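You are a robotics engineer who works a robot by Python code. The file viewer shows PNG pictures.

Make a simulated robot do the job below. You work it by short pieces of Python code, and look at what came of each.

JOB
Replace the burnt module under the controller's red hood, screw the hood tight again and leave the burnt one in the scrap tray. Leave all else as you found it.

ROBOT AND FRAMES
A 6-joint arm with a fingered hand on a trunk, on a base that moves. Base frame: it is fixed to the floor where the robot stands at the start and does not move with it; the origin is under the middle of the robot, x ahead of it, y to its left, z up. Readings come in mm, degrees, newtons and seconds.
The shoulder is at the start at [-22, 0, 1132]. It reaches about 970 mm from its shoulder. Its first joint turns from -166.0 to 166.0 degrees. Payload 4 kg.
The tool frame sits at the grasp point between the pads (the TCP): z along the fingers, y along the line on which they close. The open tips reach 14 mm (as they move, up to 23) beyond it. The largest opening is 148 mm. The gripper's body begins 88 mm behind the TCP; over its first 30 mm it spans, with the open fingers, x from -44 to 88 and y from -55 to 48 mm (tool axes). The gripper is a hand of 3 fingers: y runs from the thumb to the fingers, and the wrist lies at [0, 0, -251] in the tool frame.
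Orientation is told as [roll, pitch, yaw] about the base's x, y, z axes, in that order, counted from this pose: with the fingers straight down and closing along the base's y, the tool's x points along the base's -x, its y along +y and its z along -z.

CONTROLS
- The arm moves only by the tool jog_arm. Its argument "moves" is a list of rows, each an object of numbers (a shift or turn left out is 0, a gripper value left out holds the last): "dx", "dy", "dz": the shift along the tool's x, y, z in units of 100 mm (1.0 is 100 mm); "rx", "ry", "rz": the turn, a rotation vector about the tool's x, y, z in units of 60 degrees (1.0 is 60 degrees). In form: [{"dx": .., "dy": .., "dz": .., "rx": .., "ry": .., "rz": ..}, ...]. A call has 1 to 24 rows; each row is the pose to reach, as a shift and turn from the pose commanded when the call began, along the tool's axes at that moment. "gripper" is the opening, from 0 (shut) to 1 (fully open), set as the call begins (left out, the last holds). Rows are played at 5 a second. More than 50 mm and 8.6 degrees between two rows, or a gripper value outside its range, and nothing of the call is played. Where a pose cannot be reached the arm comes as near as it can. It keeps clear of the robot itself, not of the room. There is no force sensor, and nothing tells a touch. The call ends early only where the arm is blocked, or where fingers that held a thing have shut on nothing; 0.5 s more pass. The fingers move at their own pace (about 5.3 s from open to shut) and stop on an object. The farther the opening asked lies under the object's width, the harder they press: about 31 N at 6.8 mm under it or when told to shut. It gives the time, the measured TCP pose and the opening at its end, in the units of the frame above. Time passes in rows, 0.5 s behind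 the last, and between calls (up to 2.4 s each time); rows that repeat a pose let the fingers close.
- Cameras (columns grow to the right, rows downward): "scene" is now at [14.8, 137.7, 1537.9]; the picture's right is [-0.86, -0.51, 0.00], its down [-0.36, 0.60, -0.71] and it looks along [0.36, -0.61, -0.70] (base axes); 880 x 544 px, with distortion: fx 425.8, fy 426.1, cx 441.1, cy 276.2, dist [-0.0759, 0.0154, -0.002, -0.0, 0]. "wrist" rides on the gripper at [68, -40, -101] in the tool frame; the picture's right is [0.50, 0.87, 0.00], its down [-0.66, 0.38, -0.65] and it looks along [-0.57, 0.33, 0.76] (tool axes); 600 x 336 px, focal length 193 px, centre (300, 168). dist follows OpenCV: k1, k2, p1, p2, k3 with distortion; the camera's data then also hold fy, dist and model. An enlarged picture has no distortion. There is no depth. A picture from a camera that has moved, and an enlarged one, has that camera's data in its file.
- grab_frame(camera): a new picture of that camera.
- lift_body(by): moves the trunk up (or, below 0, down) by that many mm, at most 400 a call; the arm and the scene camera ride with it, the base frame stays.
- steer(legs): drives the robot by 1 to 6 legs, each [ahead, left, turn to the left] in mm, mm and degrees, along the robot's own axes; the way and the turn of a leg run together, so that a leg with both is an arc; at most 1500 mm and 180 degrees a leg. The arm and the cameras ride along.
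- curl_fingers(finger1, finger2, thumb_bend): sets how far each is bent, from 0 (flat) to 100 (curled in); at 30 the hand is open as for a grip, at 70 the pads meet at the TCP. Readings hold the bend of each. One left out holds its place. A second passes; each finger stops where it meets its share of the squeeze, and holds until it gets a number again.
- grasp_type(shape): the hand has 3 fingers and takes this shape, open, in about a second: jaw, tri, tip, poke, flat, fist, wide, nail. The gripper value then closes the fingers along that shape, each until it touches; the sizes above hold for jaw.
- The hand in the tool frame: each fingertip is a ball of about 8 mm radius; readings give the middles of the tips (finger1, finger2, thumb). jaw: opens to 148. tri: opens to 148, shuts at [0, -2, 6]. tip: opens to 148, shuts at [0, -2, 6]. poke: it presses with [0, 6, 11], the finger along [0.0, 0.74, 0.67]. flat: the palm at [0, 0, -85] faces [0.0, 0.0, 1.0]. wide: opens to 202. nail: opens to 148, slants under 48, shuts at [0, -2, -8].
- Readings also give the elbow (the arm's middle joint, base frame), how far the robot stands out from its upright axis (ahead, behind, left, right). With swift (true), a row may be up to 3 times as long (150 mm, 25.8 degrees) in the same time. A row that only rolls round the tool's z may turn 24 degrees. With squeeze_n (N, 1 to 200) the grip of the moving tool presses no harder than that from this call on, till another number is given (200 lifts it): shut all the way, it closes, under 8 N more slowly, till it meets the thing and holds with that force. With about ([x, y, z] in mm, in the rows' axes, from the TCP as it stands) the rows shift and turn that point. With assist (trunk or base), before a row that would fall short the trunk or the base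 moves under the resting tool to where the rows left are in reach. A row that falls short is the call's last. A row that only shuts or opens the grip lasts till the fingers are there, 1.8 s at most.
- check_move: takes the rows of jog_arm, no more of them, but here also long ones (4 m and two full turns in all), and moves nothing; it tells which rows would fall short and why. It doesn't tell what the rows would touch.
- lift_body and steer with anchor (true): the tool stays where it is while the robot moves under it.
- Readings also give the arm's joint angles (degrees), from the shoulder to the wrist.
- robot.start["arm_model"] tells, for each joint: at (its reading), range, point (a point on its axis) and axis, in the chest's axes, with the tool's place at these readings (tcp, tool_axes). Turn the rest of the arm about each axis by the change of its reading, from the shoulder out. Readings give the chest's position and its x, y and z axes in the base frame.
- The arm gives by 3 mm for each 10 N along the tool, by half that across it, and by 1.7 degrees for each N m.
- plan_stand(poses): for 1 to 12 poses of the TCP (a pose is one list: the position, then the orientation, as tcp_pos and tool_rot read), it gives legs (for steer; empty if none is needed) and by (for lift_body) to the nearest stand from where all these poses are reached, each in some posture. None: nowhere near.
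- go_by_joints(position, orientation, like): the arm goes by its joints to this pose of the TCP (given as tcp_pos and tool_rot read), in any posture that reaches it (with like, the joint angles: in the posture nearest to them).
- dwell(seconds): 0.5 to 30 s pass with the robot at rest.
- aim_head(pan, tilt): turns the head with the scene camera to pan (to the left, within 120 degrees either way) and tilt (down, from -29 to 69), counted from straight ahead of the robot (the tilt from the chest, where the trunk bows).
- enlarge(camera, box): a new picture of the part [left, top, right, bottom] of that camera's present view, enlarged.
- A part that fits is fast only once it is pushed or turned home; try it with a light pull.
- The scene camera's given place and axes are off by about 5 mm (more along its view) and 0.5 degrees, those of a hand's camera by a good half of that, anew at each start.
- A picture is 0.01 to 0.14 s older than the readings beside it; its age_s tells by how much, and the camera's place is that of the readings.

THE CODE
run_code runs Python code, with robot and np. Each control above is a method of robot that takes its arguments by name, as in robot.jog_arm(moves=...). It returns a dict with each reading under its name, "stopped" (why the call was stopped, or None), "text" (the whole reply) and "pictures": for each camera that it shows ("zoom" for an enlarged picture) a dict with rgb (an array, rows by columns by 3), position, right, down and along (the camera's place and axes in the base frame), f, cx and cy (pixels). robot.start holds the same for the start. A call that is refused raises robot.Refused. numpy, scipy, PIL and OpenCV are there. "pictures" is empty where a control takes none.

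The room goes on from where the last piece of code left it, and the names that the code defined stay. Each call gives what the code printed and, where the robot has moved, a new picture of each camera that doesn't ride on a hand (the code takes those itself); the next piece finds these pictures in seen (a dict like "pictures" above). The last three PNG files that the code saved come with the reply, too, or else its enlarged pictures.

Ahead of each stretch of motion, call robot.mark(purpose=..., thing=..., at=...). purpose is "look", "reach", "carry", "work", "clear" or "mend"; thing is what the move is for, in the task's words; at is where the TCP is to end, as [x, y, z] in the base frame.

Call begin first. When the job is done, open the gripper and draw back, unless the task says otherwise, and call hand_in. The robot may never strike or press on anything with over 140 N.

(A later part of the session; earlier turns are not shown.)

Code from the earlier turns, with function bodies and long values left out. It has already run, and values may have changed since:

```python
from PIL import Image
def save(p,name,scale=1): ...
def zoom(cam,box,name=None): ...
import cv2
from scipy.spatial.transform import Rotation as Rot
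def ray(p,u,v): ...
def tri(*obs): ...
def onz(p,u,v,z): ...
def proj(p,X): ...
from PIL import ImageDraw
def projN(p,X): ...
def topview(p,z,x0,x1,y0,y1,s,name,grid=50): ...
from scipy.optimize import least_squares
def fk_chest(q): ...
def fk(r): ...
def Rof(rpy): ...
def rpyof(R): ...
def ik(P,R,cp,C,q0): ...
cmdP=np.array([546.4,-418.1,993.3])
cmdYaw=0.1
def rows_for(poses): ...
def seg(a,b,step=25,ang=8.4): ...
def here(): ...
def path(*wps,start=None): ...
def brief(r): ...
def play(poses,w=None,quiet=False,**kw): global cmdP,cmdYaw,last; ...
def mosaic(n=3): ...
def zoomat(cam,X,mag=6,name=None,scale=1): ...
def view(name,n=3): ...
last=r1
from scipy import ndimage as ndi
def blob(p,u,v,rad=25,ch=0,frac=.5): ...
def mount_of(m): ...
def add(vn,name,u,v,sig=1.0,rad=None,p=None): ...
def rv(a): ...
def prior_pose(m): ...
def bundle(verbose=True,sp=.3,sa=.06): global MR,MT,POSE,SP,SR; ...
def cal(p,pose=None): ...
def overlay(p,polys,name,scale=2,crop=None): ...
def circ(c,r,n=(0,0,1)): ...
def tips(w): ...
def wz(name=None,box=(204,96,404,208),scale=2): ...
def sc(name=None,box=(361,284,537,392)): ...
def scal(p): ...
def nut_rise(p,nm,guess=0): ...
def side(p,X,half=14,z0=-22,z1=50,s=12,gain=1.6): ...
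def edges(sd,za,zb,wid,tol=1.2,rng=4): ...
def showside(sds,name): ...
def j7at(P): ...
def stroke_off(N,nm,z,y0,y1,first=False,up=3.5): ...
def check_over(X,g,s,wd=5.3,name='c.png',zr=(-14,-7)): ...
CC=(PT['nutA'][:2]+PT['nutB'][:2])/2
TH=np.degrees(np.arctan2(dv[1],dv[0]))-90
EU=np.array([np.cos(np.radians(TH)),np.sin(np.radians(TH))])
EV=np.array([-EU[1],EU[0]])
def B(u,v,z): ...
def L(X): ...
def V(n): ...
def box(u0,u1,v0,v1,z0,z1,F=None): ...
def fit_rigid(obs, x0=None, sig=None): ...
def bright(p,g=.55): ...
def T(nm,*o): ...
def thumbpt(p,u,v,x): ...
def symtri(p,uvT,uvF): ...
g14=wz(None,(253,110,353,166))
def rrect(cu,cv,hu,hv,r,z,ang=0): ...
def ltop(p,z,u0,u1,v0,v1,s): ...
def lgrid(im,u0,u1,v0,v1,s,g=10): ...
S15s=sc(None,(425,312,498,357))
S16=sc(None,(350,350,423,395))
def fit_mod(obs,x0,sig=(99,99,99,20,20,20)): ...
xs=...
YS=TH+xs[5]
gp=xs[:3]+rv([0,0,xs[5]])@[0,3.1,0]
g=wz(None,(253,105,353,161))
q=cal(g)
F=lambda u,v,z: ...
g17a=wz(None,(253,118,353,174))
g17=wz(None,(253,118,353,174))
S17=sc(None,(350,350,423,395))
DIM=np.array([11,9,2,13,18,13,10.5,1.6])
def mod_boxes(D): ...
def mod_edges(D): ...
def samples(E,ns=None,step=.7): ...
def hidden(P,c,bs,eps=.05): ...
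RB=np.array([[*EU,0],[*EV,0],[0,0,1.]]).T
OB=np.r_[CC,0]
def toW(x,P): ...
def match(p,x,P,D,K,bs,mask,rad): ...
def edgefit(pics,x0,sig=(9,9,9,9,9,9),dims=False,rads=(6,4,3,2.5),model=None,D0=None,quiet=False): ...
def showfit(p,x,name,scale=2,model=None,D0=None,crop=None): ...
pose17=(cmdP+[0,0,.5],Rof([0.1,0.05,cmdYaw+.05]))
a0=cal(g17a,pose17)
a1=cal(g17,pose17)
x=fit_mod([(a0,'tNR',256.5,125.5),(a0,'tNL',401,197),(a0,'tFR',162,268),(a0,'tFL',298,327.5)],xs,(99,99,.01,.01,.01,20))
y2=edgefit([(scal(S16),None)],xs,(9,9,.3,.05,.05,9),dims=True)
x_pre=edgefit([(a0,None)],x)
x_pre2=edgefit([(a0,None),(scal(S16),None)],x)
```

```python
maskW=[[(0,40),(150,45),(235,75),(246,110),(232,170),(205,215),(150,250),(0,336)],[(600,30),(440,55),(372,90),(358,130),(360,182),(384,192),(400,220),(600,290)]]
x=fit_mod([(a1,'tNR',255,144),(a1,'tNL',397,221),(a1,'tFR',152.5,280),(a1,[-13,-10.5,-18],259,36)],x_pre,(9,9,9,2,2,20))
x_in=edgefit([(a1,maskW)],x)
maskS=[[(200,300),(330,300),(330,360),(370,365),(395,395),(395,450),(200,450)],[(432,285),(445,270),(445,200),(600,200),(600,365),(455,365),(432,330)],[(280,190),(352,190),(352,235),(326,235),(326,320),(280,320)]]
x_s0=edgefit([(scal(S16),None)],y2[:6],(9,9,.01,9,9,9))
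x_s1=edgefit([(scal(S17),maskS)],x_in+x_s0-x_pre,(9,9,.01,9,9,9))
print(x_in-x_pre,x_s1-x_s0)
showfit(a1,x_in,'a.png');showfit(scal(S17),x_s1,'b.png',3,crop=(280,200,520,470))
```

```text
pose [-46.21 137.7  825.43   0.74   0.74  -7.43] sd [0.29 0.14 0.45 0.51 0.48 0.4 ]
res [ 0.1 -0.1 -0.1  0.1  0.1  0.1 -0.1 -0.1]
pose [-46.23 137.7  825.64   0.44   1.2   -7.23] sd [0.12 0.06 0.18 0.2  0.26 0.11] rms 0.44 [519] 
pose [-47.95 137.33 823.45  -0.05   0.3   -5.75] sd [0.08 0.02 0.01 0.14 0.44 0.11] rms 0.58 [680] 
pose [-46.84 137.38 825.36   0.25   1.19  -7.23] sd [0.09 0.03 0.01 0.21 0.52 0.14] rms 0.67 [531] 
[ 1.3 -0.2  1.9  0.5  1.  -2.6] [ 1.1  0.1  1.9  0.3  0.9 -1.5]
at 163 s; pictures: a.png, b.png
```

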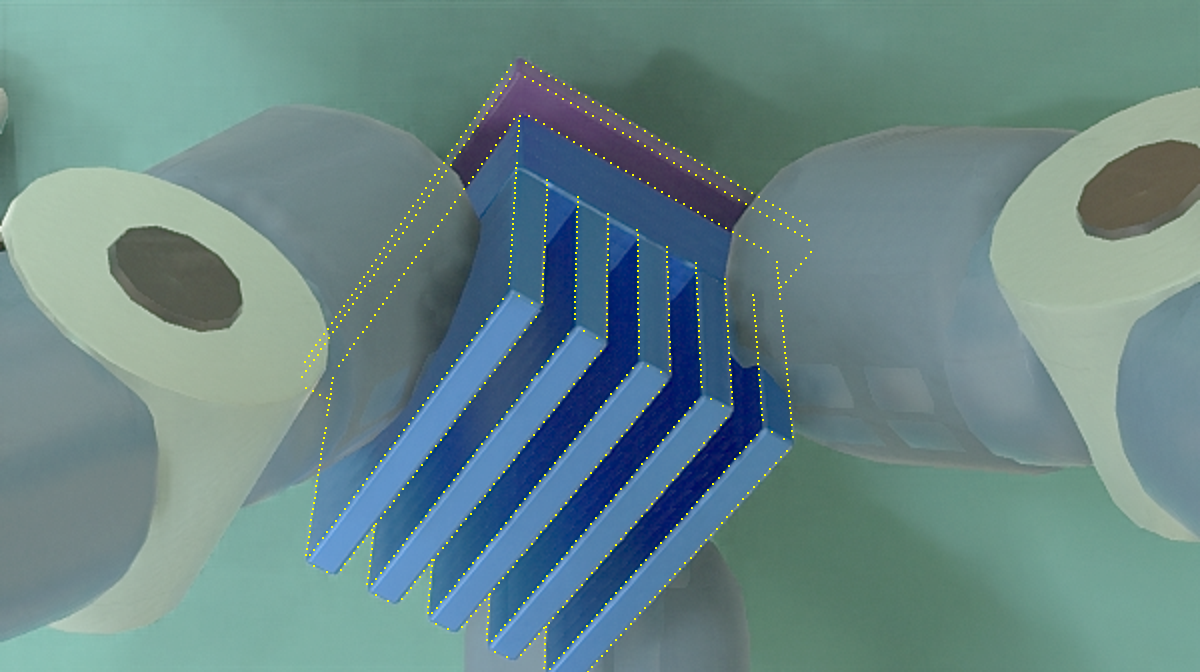

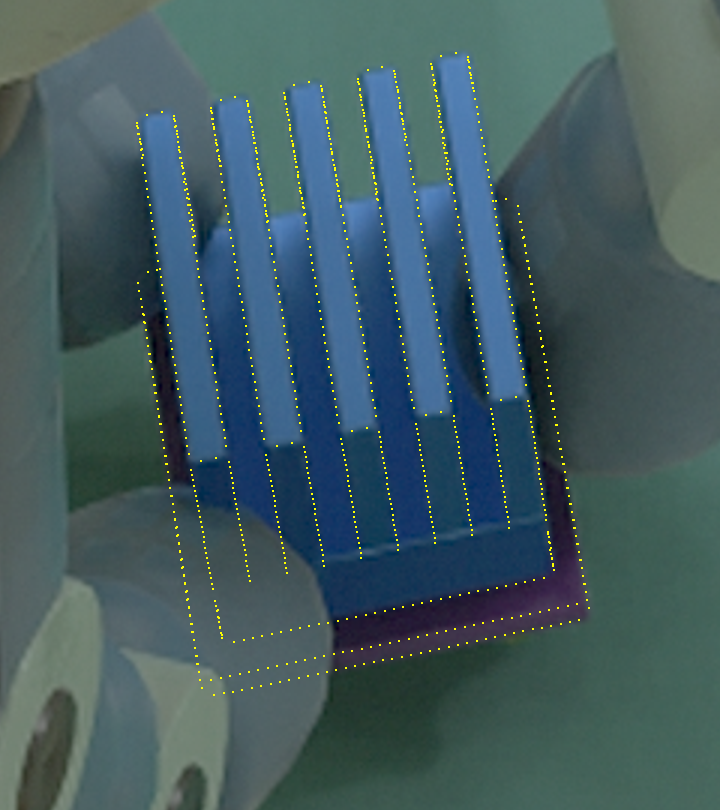

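```python
def to_tool(x,pose):
    P,R=pose;return R.T@(toW(x,np.zeros((1,3)))[0]-P),R.T@RB@rv(x[3:6])
def from_tool(t,pose):
    P,R=pose;return np.r_[RB.T@(P+R@t[0]-OB),Rot.from_matrix(RB.T@R@t[1]).as_rotvec(degrees=True)]
INH=to_tool(x_in,pose17)
YI=cmdYaw+.05-x_in[5]
tip=Rof([0,0,YI])@(INH[0]+INH[1]@[0,0,-26.6]);tgt=B(0.05,-44.3,816.3+3)-tip;print(YI,tip,L(tgt))
robot.mark(purpose='carry',thing='spare module to the empty socket',at=tgt.tolist())
l=L(tgt)
r=play(path([*B(gp[0],gp[1],839),YS,8],[*B(gp[0]+2,gp[1]-6,866),YS,16],[*B(gp[0]+8,gp[1]-30,878),YS+1,30],[*B(l[0]-3,l[1]+12,878),YI,34],[*B(l[0],l[1],868),YI,16],[*B(l[0],l[1],852),YI,8],[*tgt,YI,3]))
g18=wz(None,(253,122,353,178));g18b=wz(None,(253,92,353,148));save(bright(g18),'a.png',2);save(bright(g18b),'b.png',2)
S18=sc(None,(425,312,498,357));save(bright(S18),'c.png',1)
```

```text
-11.027863282396366 [  0.3  -3.4 -24.7] [ -1.  -41.1 844. ]
t 167.0 cmd [ 556.7 -373.2  844.   -11. ] tcp [556.5, -372.3, 843.9] [0.0, 0.1, -11.0] fk [ 556.6 -372.7  844.5] w 20.8 j7 -102.8 tips [[13.0, 9.3, 4.6], [-14.8, 8.8, 4.9], [-0.6, -17.2, 5.3]] bend [66.0, 65.0, 64.0] chest [47.8, -194.6, 1136.5]
at 167 s; pictures: scene, a.png, b.png, c.png
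```

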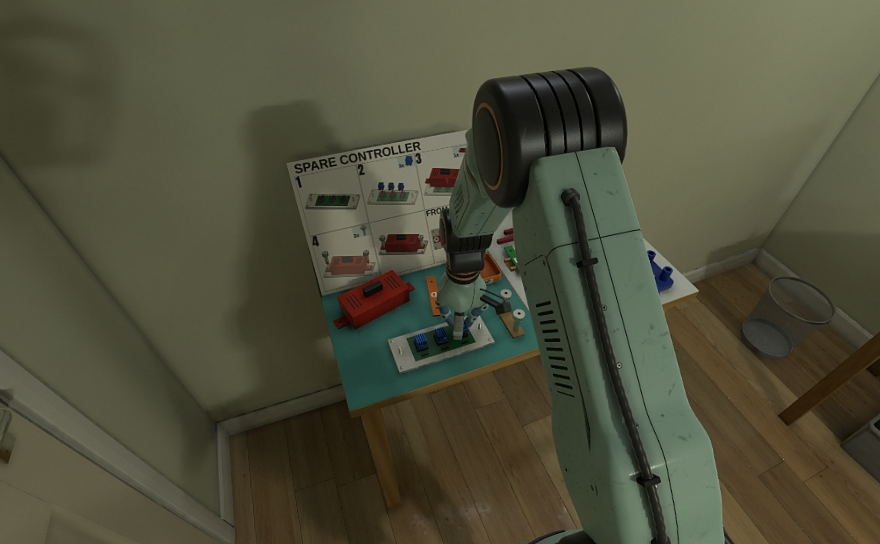

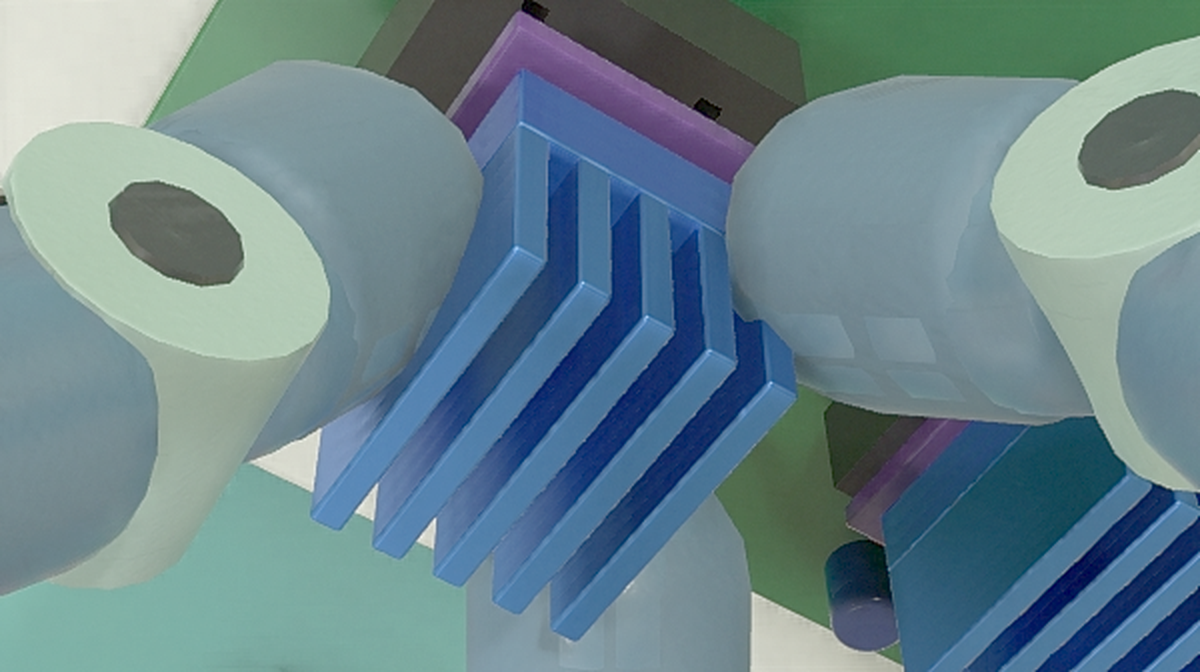

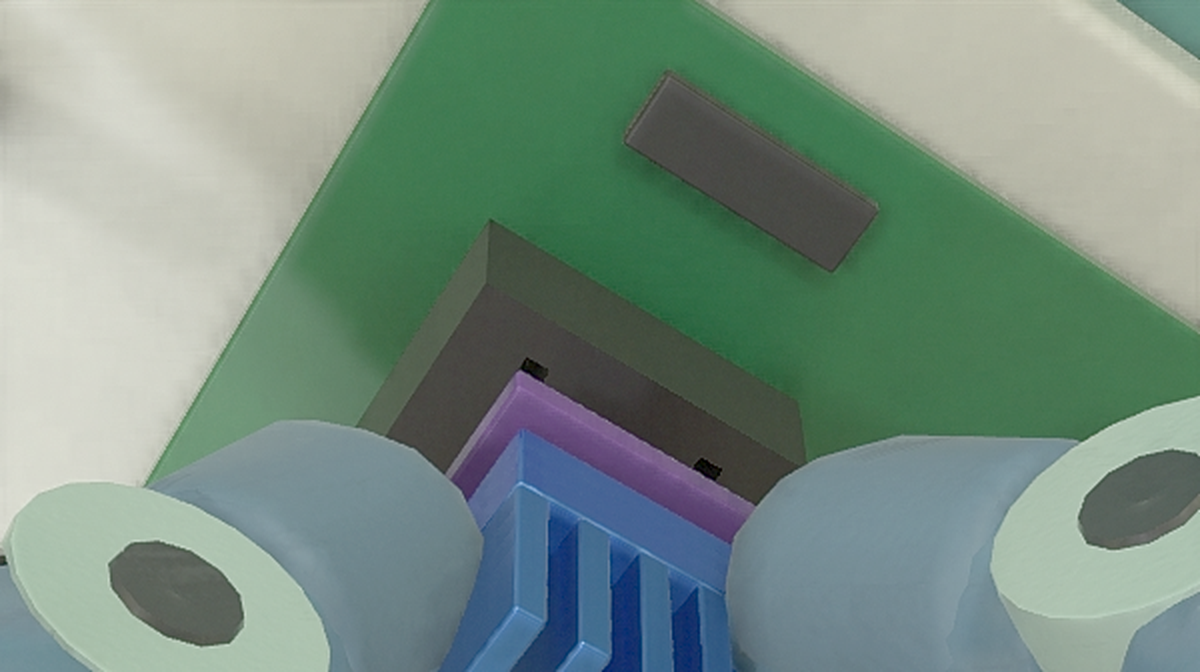

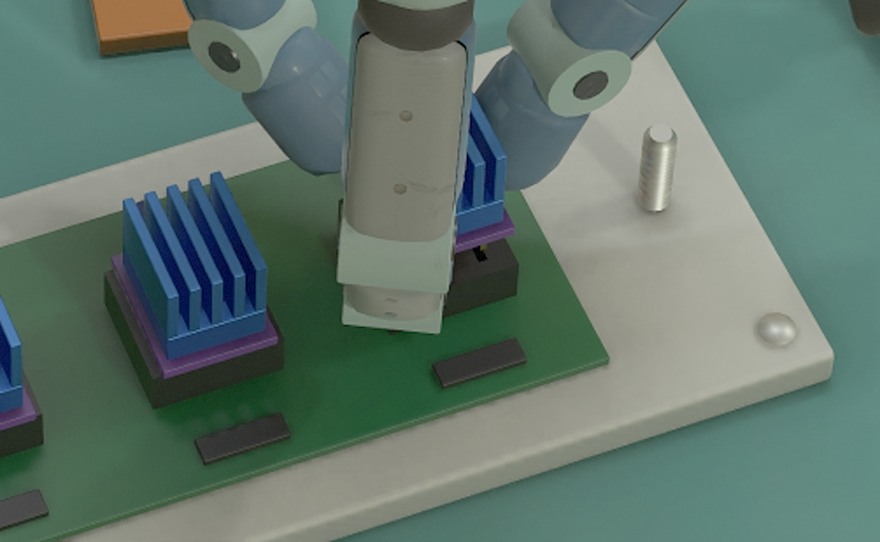

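```python
SD=np.array([12,12,8.5,9.3,6.35,.8])
def sock_boxes(D): return [(-D[0],D[0],-D[1],D[1],-D[2],0)]
def sock_edges(D):
    E=[];cs=[(-D[0],-D[1]),(D[0],-D[1]),(D[0],D[1]),(-D[0],D[1])]
    for j in range(4):
        p,q=cs[j],cs[(j+1)%4];E+=[([*p,0],[*q,0]),([*p,-D[2]],[*q,-D[2]]),([*p,-D[2]],[*p,0])]
    for sg in(-1,1):
        cs=[(-D[3],sg*D[4]-D[5]),(D[3],sg*D[4]-D[5]),(D[3],sg*D[4]+D[5]),(-D[3],sg*D[4]+D[5])]
        for j in range(4): E.append(([*cs[j],0],[*cs[(j+1)%4],0]))
    return E
SK=(sock_boxes,sock_edges);x0=np.array([0.05,-44.3,816.3,0,0,0])
y=edgefit([(scal(S15s),None)],x0,(9,9,.01,.01,.01,9),dims=True,model=SK,D0=SD,rads=(3,2.5,2))
m14=[[(0,100),(180,105),(222,128),(262,69),(385,130),(410,108),(600,80),(600,336),(0,336)]]
y=edgefit([(cal(g14),m14)],x0+[0,0,-.5,0,0,0],(9,9,.01,.01,.01,9),dims=True,model=SK,D0=y[6:],rads=(6,4,3,2.5))
SD=y[6:].copy()
def sh(m,dy): return [[(a,b+dy) for a,b in pl] for pl in m]
def measure_ins(gm,gs,S=None,xg=None):
    pose=(gm['cmd'][:3],Rof([0,0,gm['cmd'][3]]))
    xm=edgefit([(cal(gm),sh(maskW,-24))],from_tool(INH,pose) if xg is None else xg)
    ms=[[(0,200),(180,208),(222,235),(259,184),(378,252),(400,228),(600,200),(600,336),(0,336)]]
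    xk=edgefit([(cal(gs),ms)],x0+[0,0,-.4,0,0,0],(9,9,.3,.1,.1,9),model=SK,D0=SD)
    tp=xm[:3]+rv(xm[3:])@[0,0,-26.6]
    with np.printoptions(precision=2): print('tips rel socket',tp-xk[:3],'rot',xm[3:]-xk[3:])
    return xm,xk
xm,xk=measure_ins(g18,g18b)
mS=[[(330,0),(476,0),(470,100),(462,200),(456,290),(446,340),(330,340)]]
xk2=edgefit([(scal(S18),mS+[[(450,90),(510,150),(520,232),(490,250),(450,255)]])],x0,(9,9,.01,.01,.01,.01),model=SK,D0=SD,rads=(3,2.5,2))
xm2=edgefit([(scal(S18),mS)],xm+np.r_[xk2[:3]-xk[:3],0,0,0],(9,9,.01,.01,.01,.01),rads=(3,2.5,2))
with np.printoptions(precision=2): print('scene: tips rel',xm2[:3]+rv(xm2[3:])@[0,0,-26.6]-xk2[:3])
showfit(cal(g18),xm,'a.png');showfit(cal(g18b),xk,'b.png',model=SK,D0=SD)
pins=[[toW(xm2,np.array([[uu,vv,-19.6],[uu,vv,-26.6]]))[i] for i in(0,1)] for uu in(-8.6,) for vv in(-6.35,)]
overlay(bright(scal(S18)),pins,'c.png',8,(430,190,530,300))
```

```text
pose [ -0.1  -44.25 816.3   -0.     0.     0.14] sd [0.06 0.03 0.01 0.01 0.01 0.21] rms 0.17 [329] [12.04 12.03  9.01  9.16  6.5   0.83]
pose [  0.5  -43.93 815.8   -0.     0.     0.11] sd [0.37 0.05 0.01 0.01 0.01 0.32] rms 0.09 [146] [12.03 12.04  9.1   9.17  6.51  0.85]
pose [  0.52 -44.21 846.08  -0.41   1.29   0.14] sd [0.11 0.07 0.17 0.19 0.27 0.11] rms 0.49 [537] 
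pose [  0.23 -44.58 815.88   0.    -0.     0.18] sd [0.12 0.09 0.28 0.1  0.1  0.26] rms 0.12 [130] 
tips rel socket [-0.3   0.19  3.61] rot [-0.41  1.29 -0.05]
pose [ -0.06 -44.34 816.3   -0.    -0.     0.  ] sd [0.11 0.08 0.01 0.01 0.01 0.01] rms 0.15 [53] 
pose [  0.25 -43.93 846.5   -0.41   1.29   0.14] sd [0.09 0.04 0.01 0.01 0.01 0.01] rms 0.45 [154] 
scene: tips rel [-0.29  0.23  3.61]
at 167 s; pictures: a.png, b.png, c.png
```

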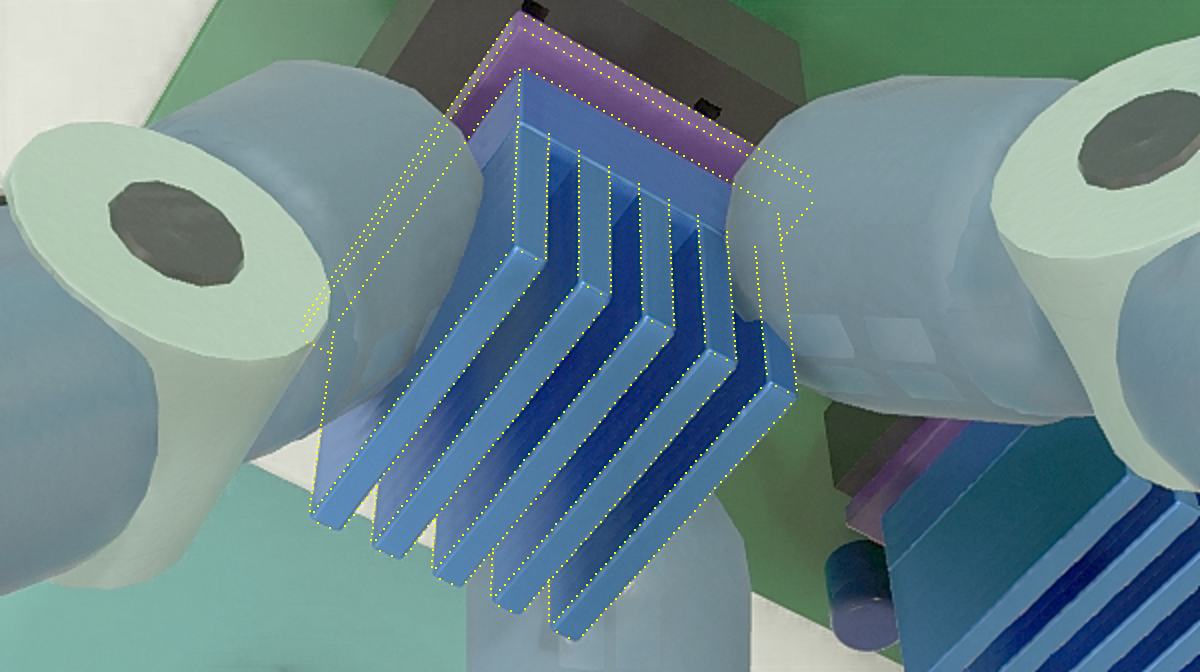

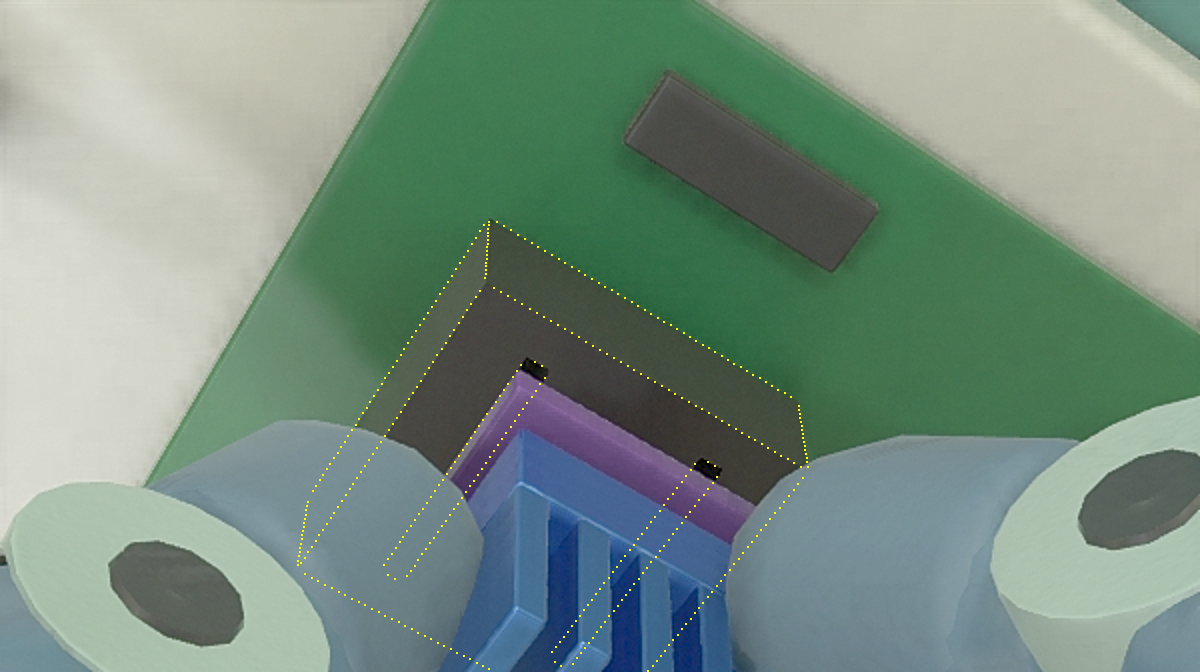

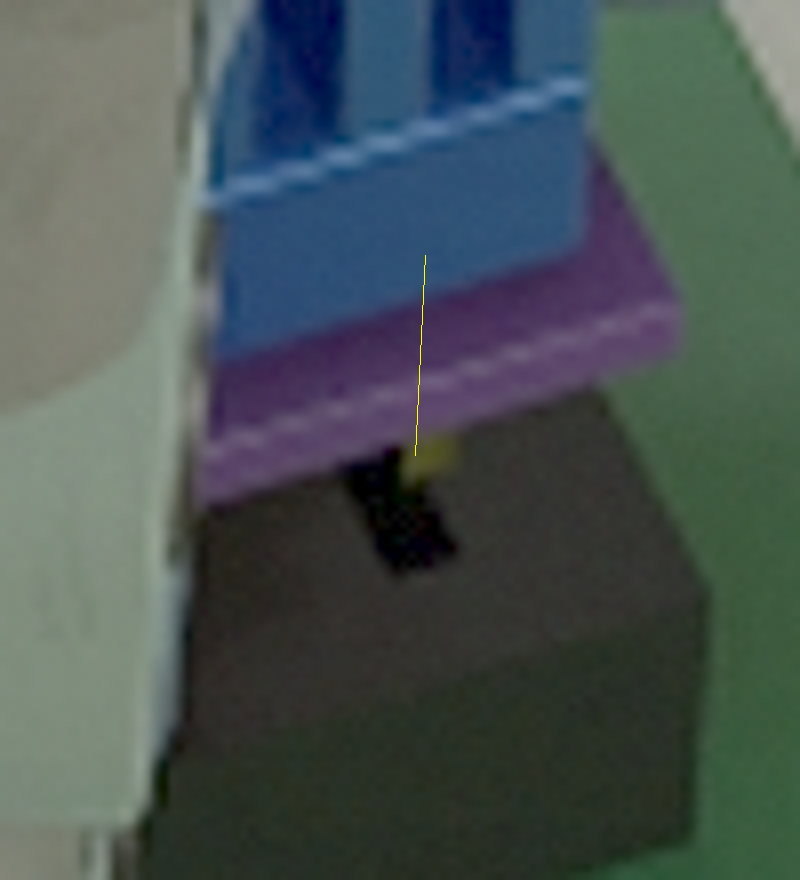

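```python
l=L(cmdP)+[.25,-.2,0];INH=to_tool(xm,(cmdP,Rof([0,0,cmdYaw])))
robot.mark(purpose='work',thing='press the spare module home in its socket',at=B(l[0],l[1],833).tolist())
r=play(path([*B(l[0],l[1],842.5),YI,2],[*B(l[0],l[1],837.5),YI,1]))
def look_ins():
    global gm,gs,S,xm,xk
    gm=wz(None,(253,122,353,178));gs=wz(None,(253,92,353,148));S=sc(None,(425,312,498,357))
    pose=(cmdP,Rof([0,0,cmdYaw]))
    xm=edgefit([(cal(gm),sh(maskW,-24))],from_tool(INH,pose),rads=(7,6,4,3,2.5))
    ms=[[(0,200),(180,208),(222,235),(259,184),(378,252),(400,228),(600,200),(600,336),(0,336)]]
    dz=(last['tcp_pos'][2]+fk(last)[0][2])/2-cmdP[2]
    xk=edgefit([(cal(gs),ms)],x0+[0,0,-dz,0,0,0],(2,2,.5,.1,.1,9),model=SK,D0=SD,rads=(10,6,4,3,2.5))
    with np.printoptions(precision=2): print('top rel socket',xm-xk)
    x2=edgefit([(scal(S),mS)],np.r_[xk2[:2]+(xm-xk)[:2],816.3+(xm-xk)[2],xm[3:]],(.1,9,9,.01,.01,.01),rads=(3,2.5,2))
    x3=edgefit([(scal(S),None)],[0,-.3,836.2,0,0,0],(.01,9,9,.01,.01,.01),rads=(3,2.5,2))
    showfit(cal(gm),xm,'a.png');save(bright(S),'b.png',1.5)
look_ins()
```

```text
t 168.5 cmd [ 556.9 -373.4  837.5  -11. ] tcp [558.7, -372.7, 839.8] [0.1, 0.1, -11.0] fk [ 557.  -372.4  839.7] w 20.8 j7 -103.1 tips [[14.3, 9.1, 4.3], [-14.8, 8.8, 4.9], [-0.6, -17.2, 5.3]] bend [66.0, 65.0, 64.0] chest [47.5, -194.4, 1136.5]  
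pose [  0.67 -44.3  839.77  -0.64   1.25   0.55] sd [0.11 0.07 0.17 0.19 0.27 0.11] rms 0.48 [536] 
pose [  0.5  -44.53 814.08   0.    -0.     0.21] sd [0.21 0.13 0.47 0.1  0.1  0.31] rms 0.15 [108] 
top rel socket [ 0.17  0.23 25.7  -0.64  1.25  0.33]
pose [  0.11 -43.89 842.03  -0.63   1.25   0.55] sd [0.1  0.07 0.19 0.01 0.01 0.01] rms 0.46 [157] 
pose [  0.    -0.37 836.3   -0.     0.     0.  ] sd [0.01 0.02 0.08 0.01 0.01 0.01] rms 0.41 [653]
at 169 s; pictures: scene, a.png, b.png
```

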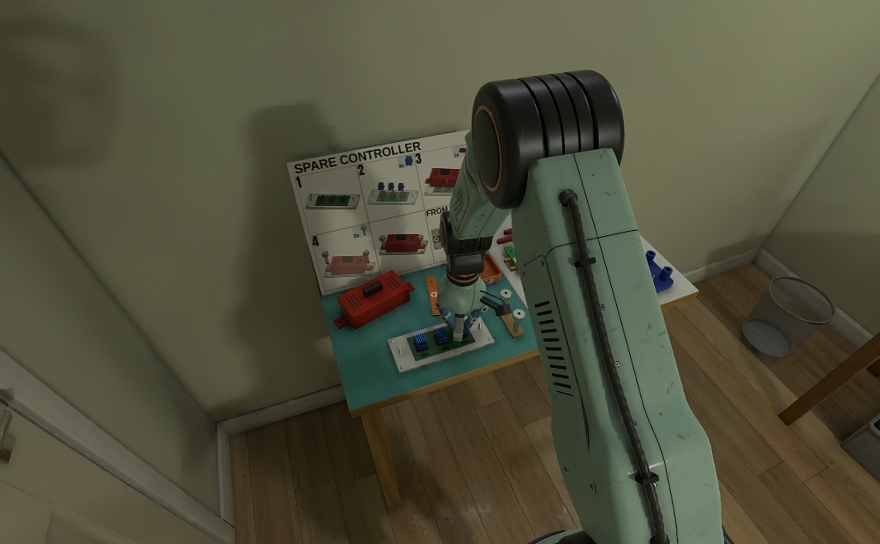

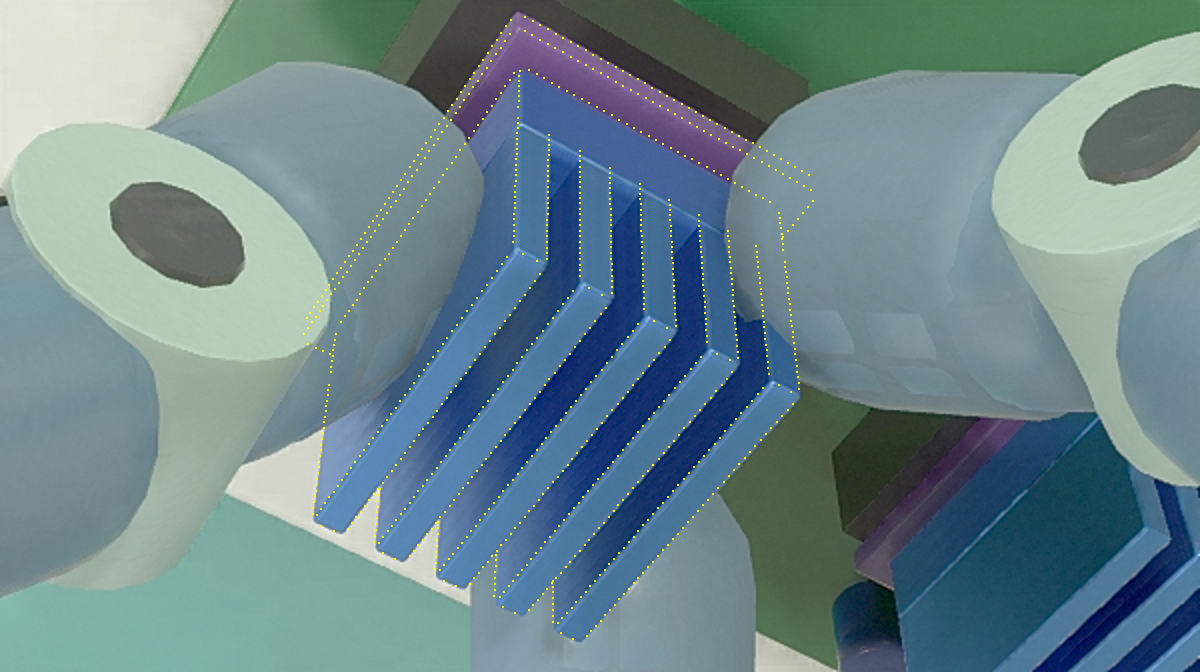

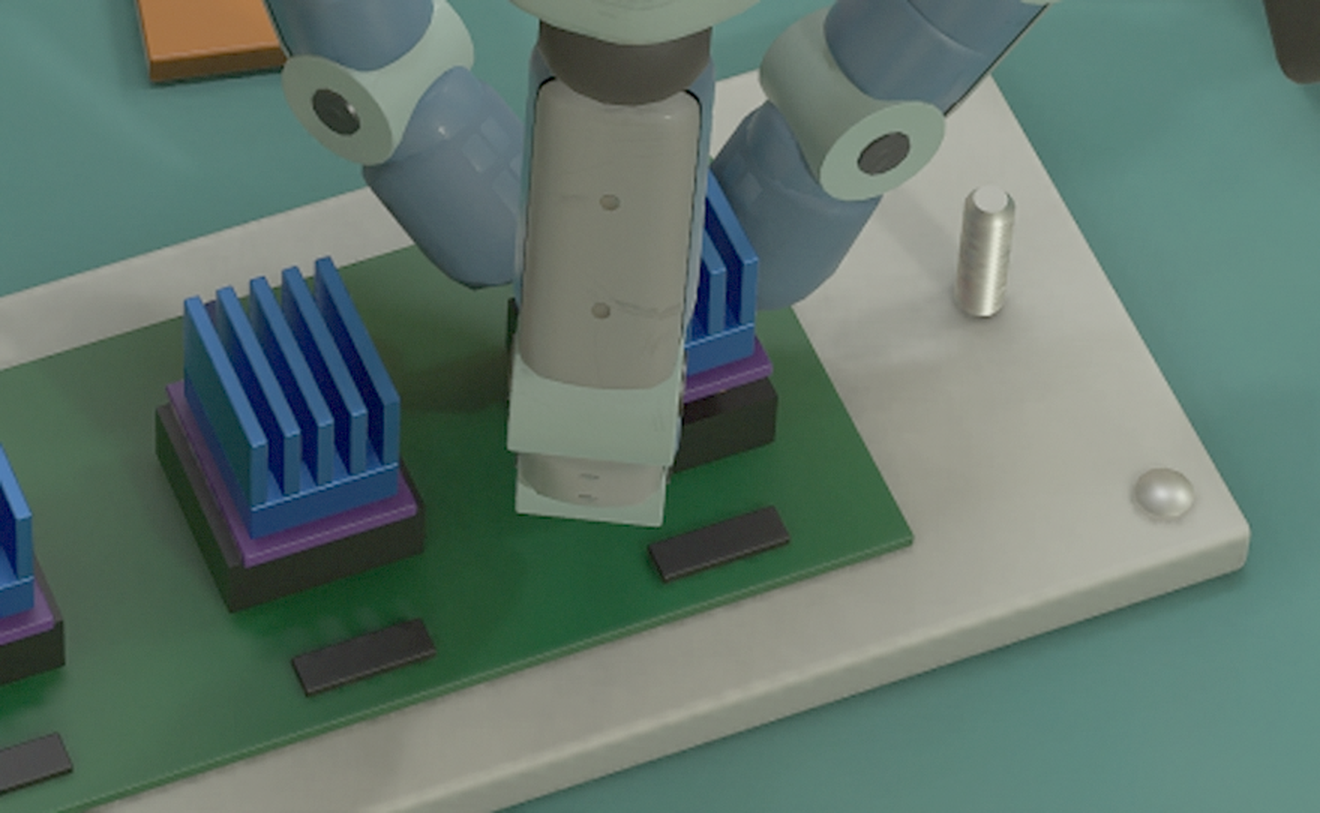

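```python
r=play(path([*B(l[0],l[1],833),YI,1]))
look_ins()
```

```text
t 169.8 cmd [ 556.9 -373.4  833.   -11. ] tcp [556.3, -373.3, 837.6] [0.1, 0.0, -11.0] fk [ 557.4 -372.6  837.6] w 20.9 j7 -103.2 tips [[14.3, 9.1, 4.3], [-14.8, 8.8, 4.9], [-0.6, -17.2, 5.3]] bend [66.0, 65.0, 64.0] chest [47.3, -194.1, 1136.5]  
pose [  0.67 -44.21 835.36  -0.86   1.21   0.6 ] sd [0.11 0.07 0.17 0.18 0.26 0.11] rms 0.46 [537] 
pose [  0.38 -44.59 811.73   0.     0.     0.18] sd [0.22 0.14 0.49 0.1  0.1  0.32] rms 0.12 [101] 
top rel socket [ 0.28  0.38 23.63 -0.87  1.21  0.42]
pose [  0.23 -44.03 840.08  -0.86   1.21   0.6 ] sd [0.1  0.07 0.2  0.01 0.01 0.01] rms 0.49 [158] 
pose [  0.    -0.5  836.48   0.     0.     0.  ] sd [0.01 0.02 0.08 0.01 0.01 0.01] rms 0.4 [650]
at 170 s; pictures: scene, a.png, b.png
```

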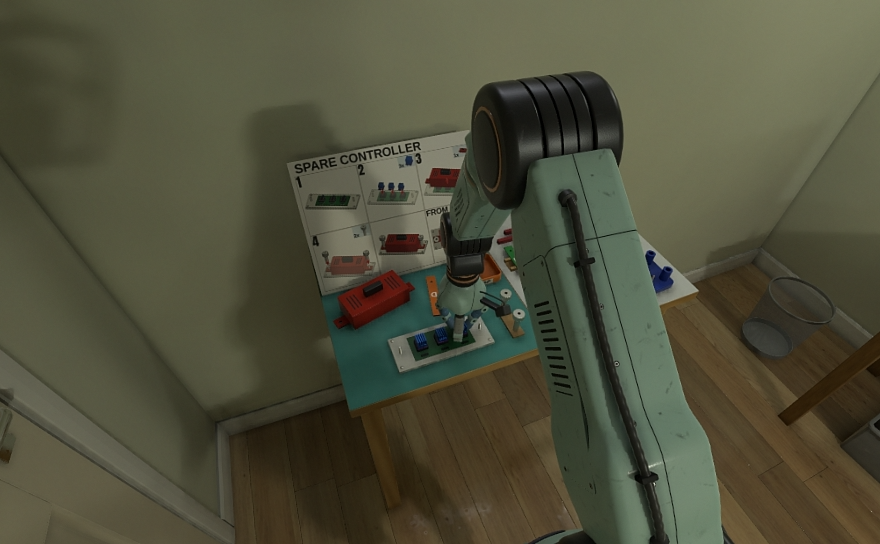

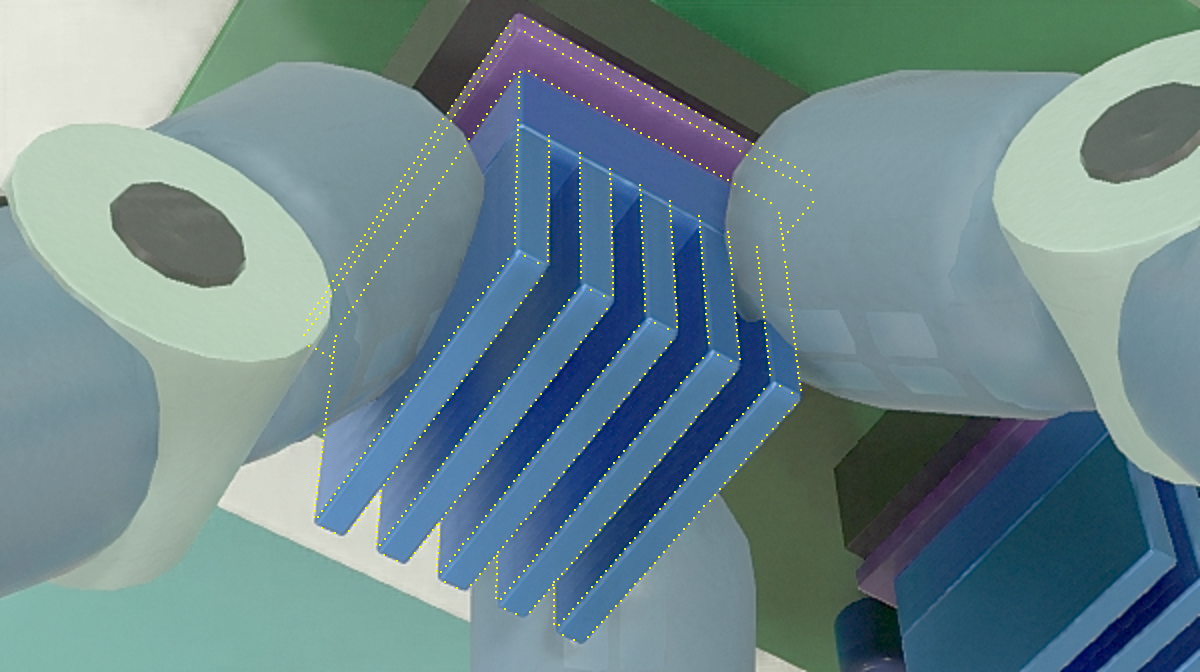

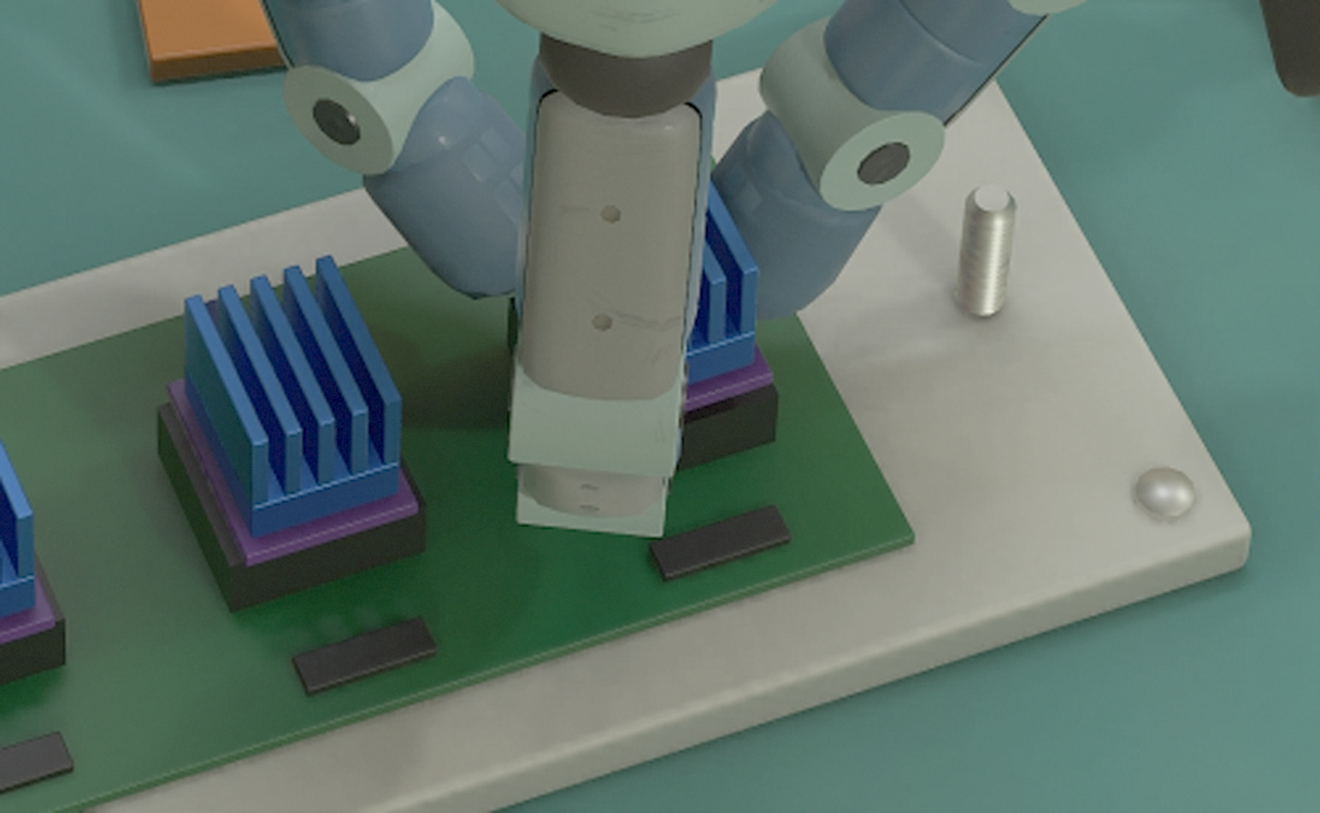

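```python
l=l+[-.15,-.3,0]
r=play(path([*B(l[0],l[1],826.5),YI,1.1]))
look_ins()
```

```text
t 171.1 cmd [ 556.7 -373.7  826.5  -11. ] tcp [557.0, -373.0, 833.6] [-0.1, 0.0, -11.0] fk [ 557.  -372.5  833.5] w 21.4 j7 -103.3 tips [[14.3, 9.1, 4.3], [-14.8, 8.8, 4.9], [-0.6, -17.2, 5.3]] bend [66.0, 66.0, 64.0] chest [47.2, -194.0, 1136.7]  
pose [  0.32 -44.64 829.04  -0.92   0.67   0.44] sd [0.11 0.07 0.17 0.18 0.26 0.11] rms 0.47 [538] 
pose [  0.21 -44.96 809.23  -0.    -0.     0.23] sd [0.23 0.15 0.49 0.1  0.1  0.4 ] rms 0.14 [69] 
top rel socket [ 0.1   0.32 19.8  -0.92  0.67  0.21]
pose [  0.05 -43.99 836.38  -0.92   0.67   0.44] sd [0.1  0.07 0.19 0.01 0.01 0.01] rms 0.45 [160] 
pose [  0.    -0.43 836.64  -0.     0.     0.  ] sd [0.01 0.02 0.07 0.01 0.01 0.01] rms 0.39 [653]
at 171 s; pictures: scene, a.png, b.png
```

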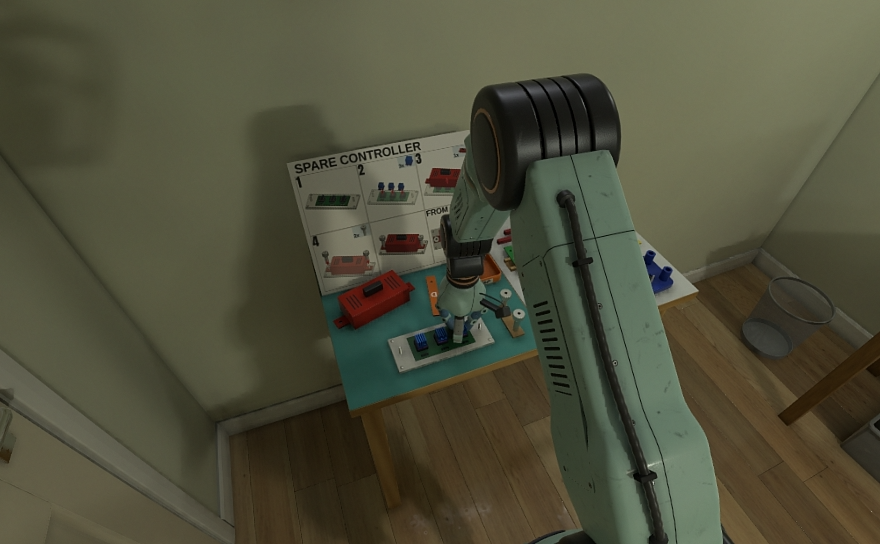

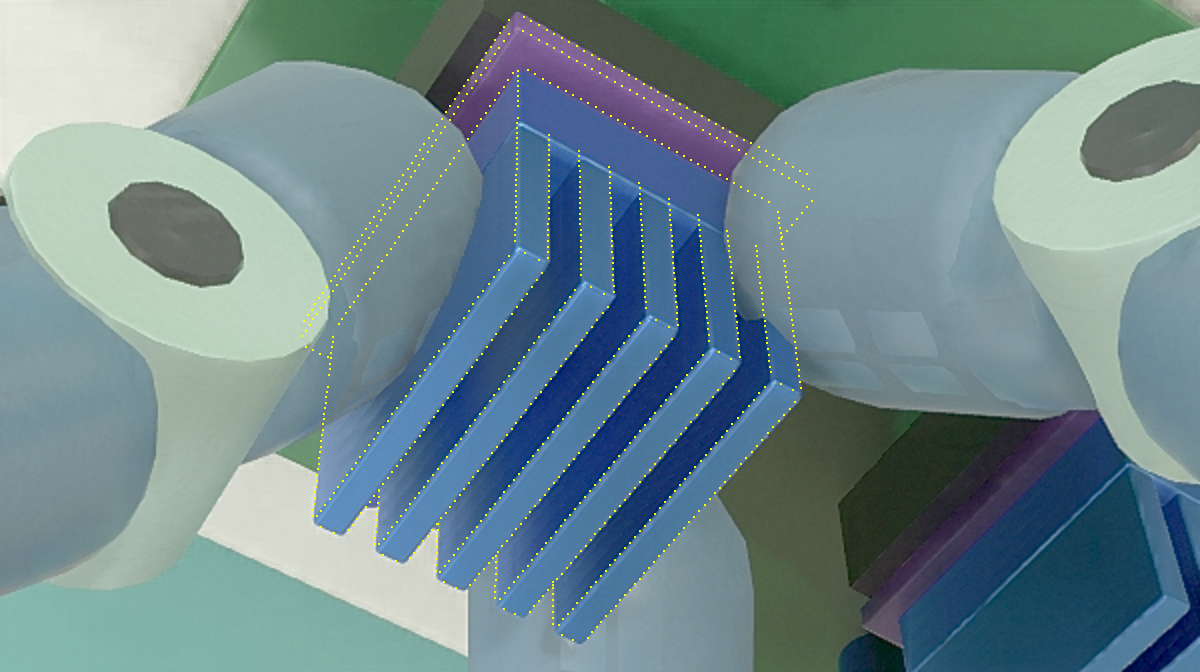

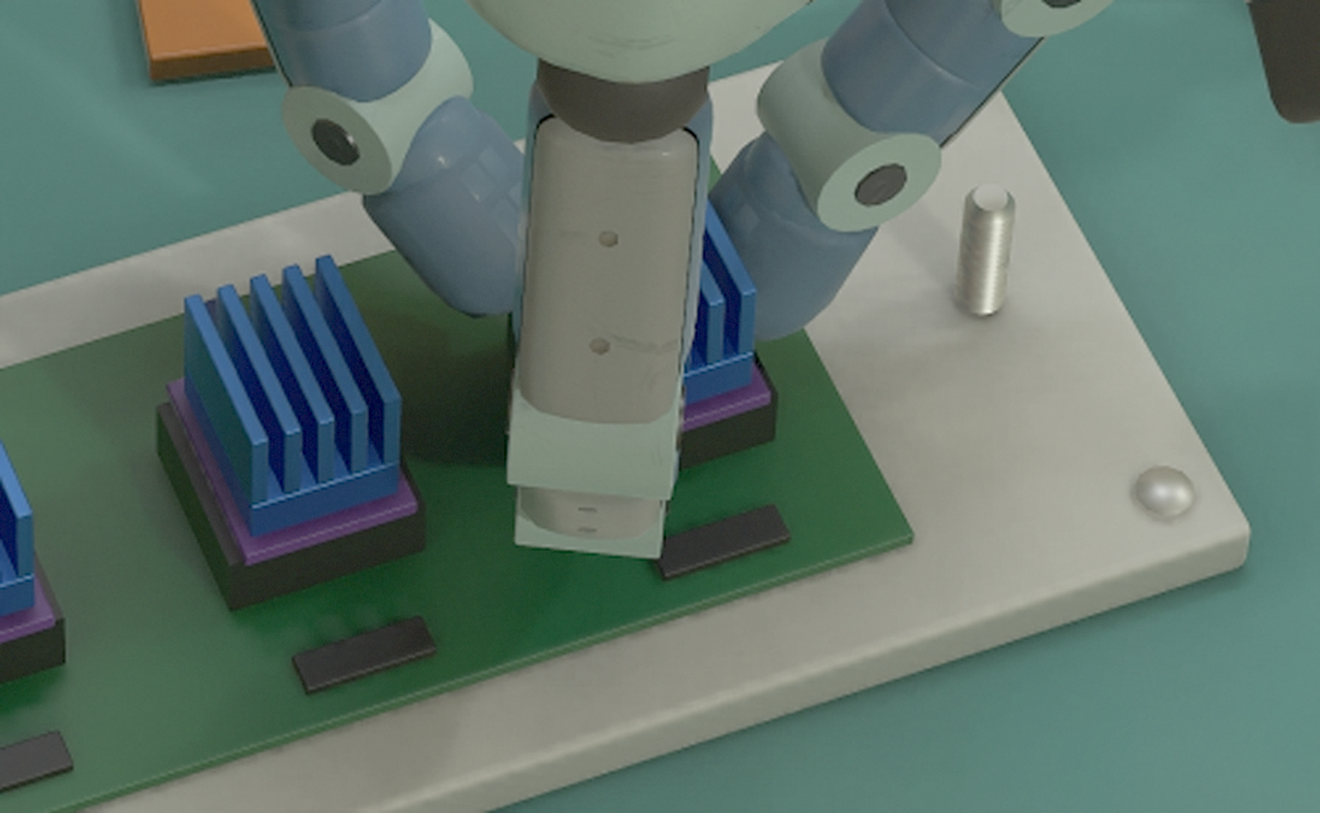

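```python
robot.mark(purpose='work',thing='light pull on the new module',at=B(l[0],l[1],835).tolist())
r=play(path([*B(l[0],l[1],833),YI,2.2],[*B(l[0],l[1],835),YI,1]))
look_ins()
```

```text
t 172.2 cmd [ 556.7 -373.7  835.   -11. ] tcp [557.0, -373.0, 834.0] [0.0, 0.1, -10.9] fk [ 556.8 -372.5  833.4] w 21.4 j7 -103.2 tips [[14.1, 8.2, 5.6], [-14.8, 8.8, 4.9], [-0.6, -17.2, 5.3]] bend [66.0, 66.0, 64.0] chest [48.4, -194.6, 1135.9]  
pose [  0.39 -44.96 837.16  -0.21   0.86   0.55] sd [0.11 0.07 0.17 0.19 0.26 0.11] rms 0.46 [526] 
pose [  0.14 -45.06 817.6   -0.    -0.     0.17] sd [0.23 0.15 0.49 0.1  0.1  0.44] rms 0.21 [68] 
top rel socket [ 0.25  0.11 19.56 -0.21  0.86  0.38]
pose [  0.2  -44.63 835.77  -0.21   0.86   0.55] sd [0.1  0.07 0.2  0.01 0.01 0.01] rms 0.47 [168] 
pose [  0.    -0.69 836.03  -0.     0.     0.  ] sd [0.01 0.02 0.08 0.01 0.01 0.01] rms 0.39 [649]
at 172 s; pictures: scene, a.png, b.png
```

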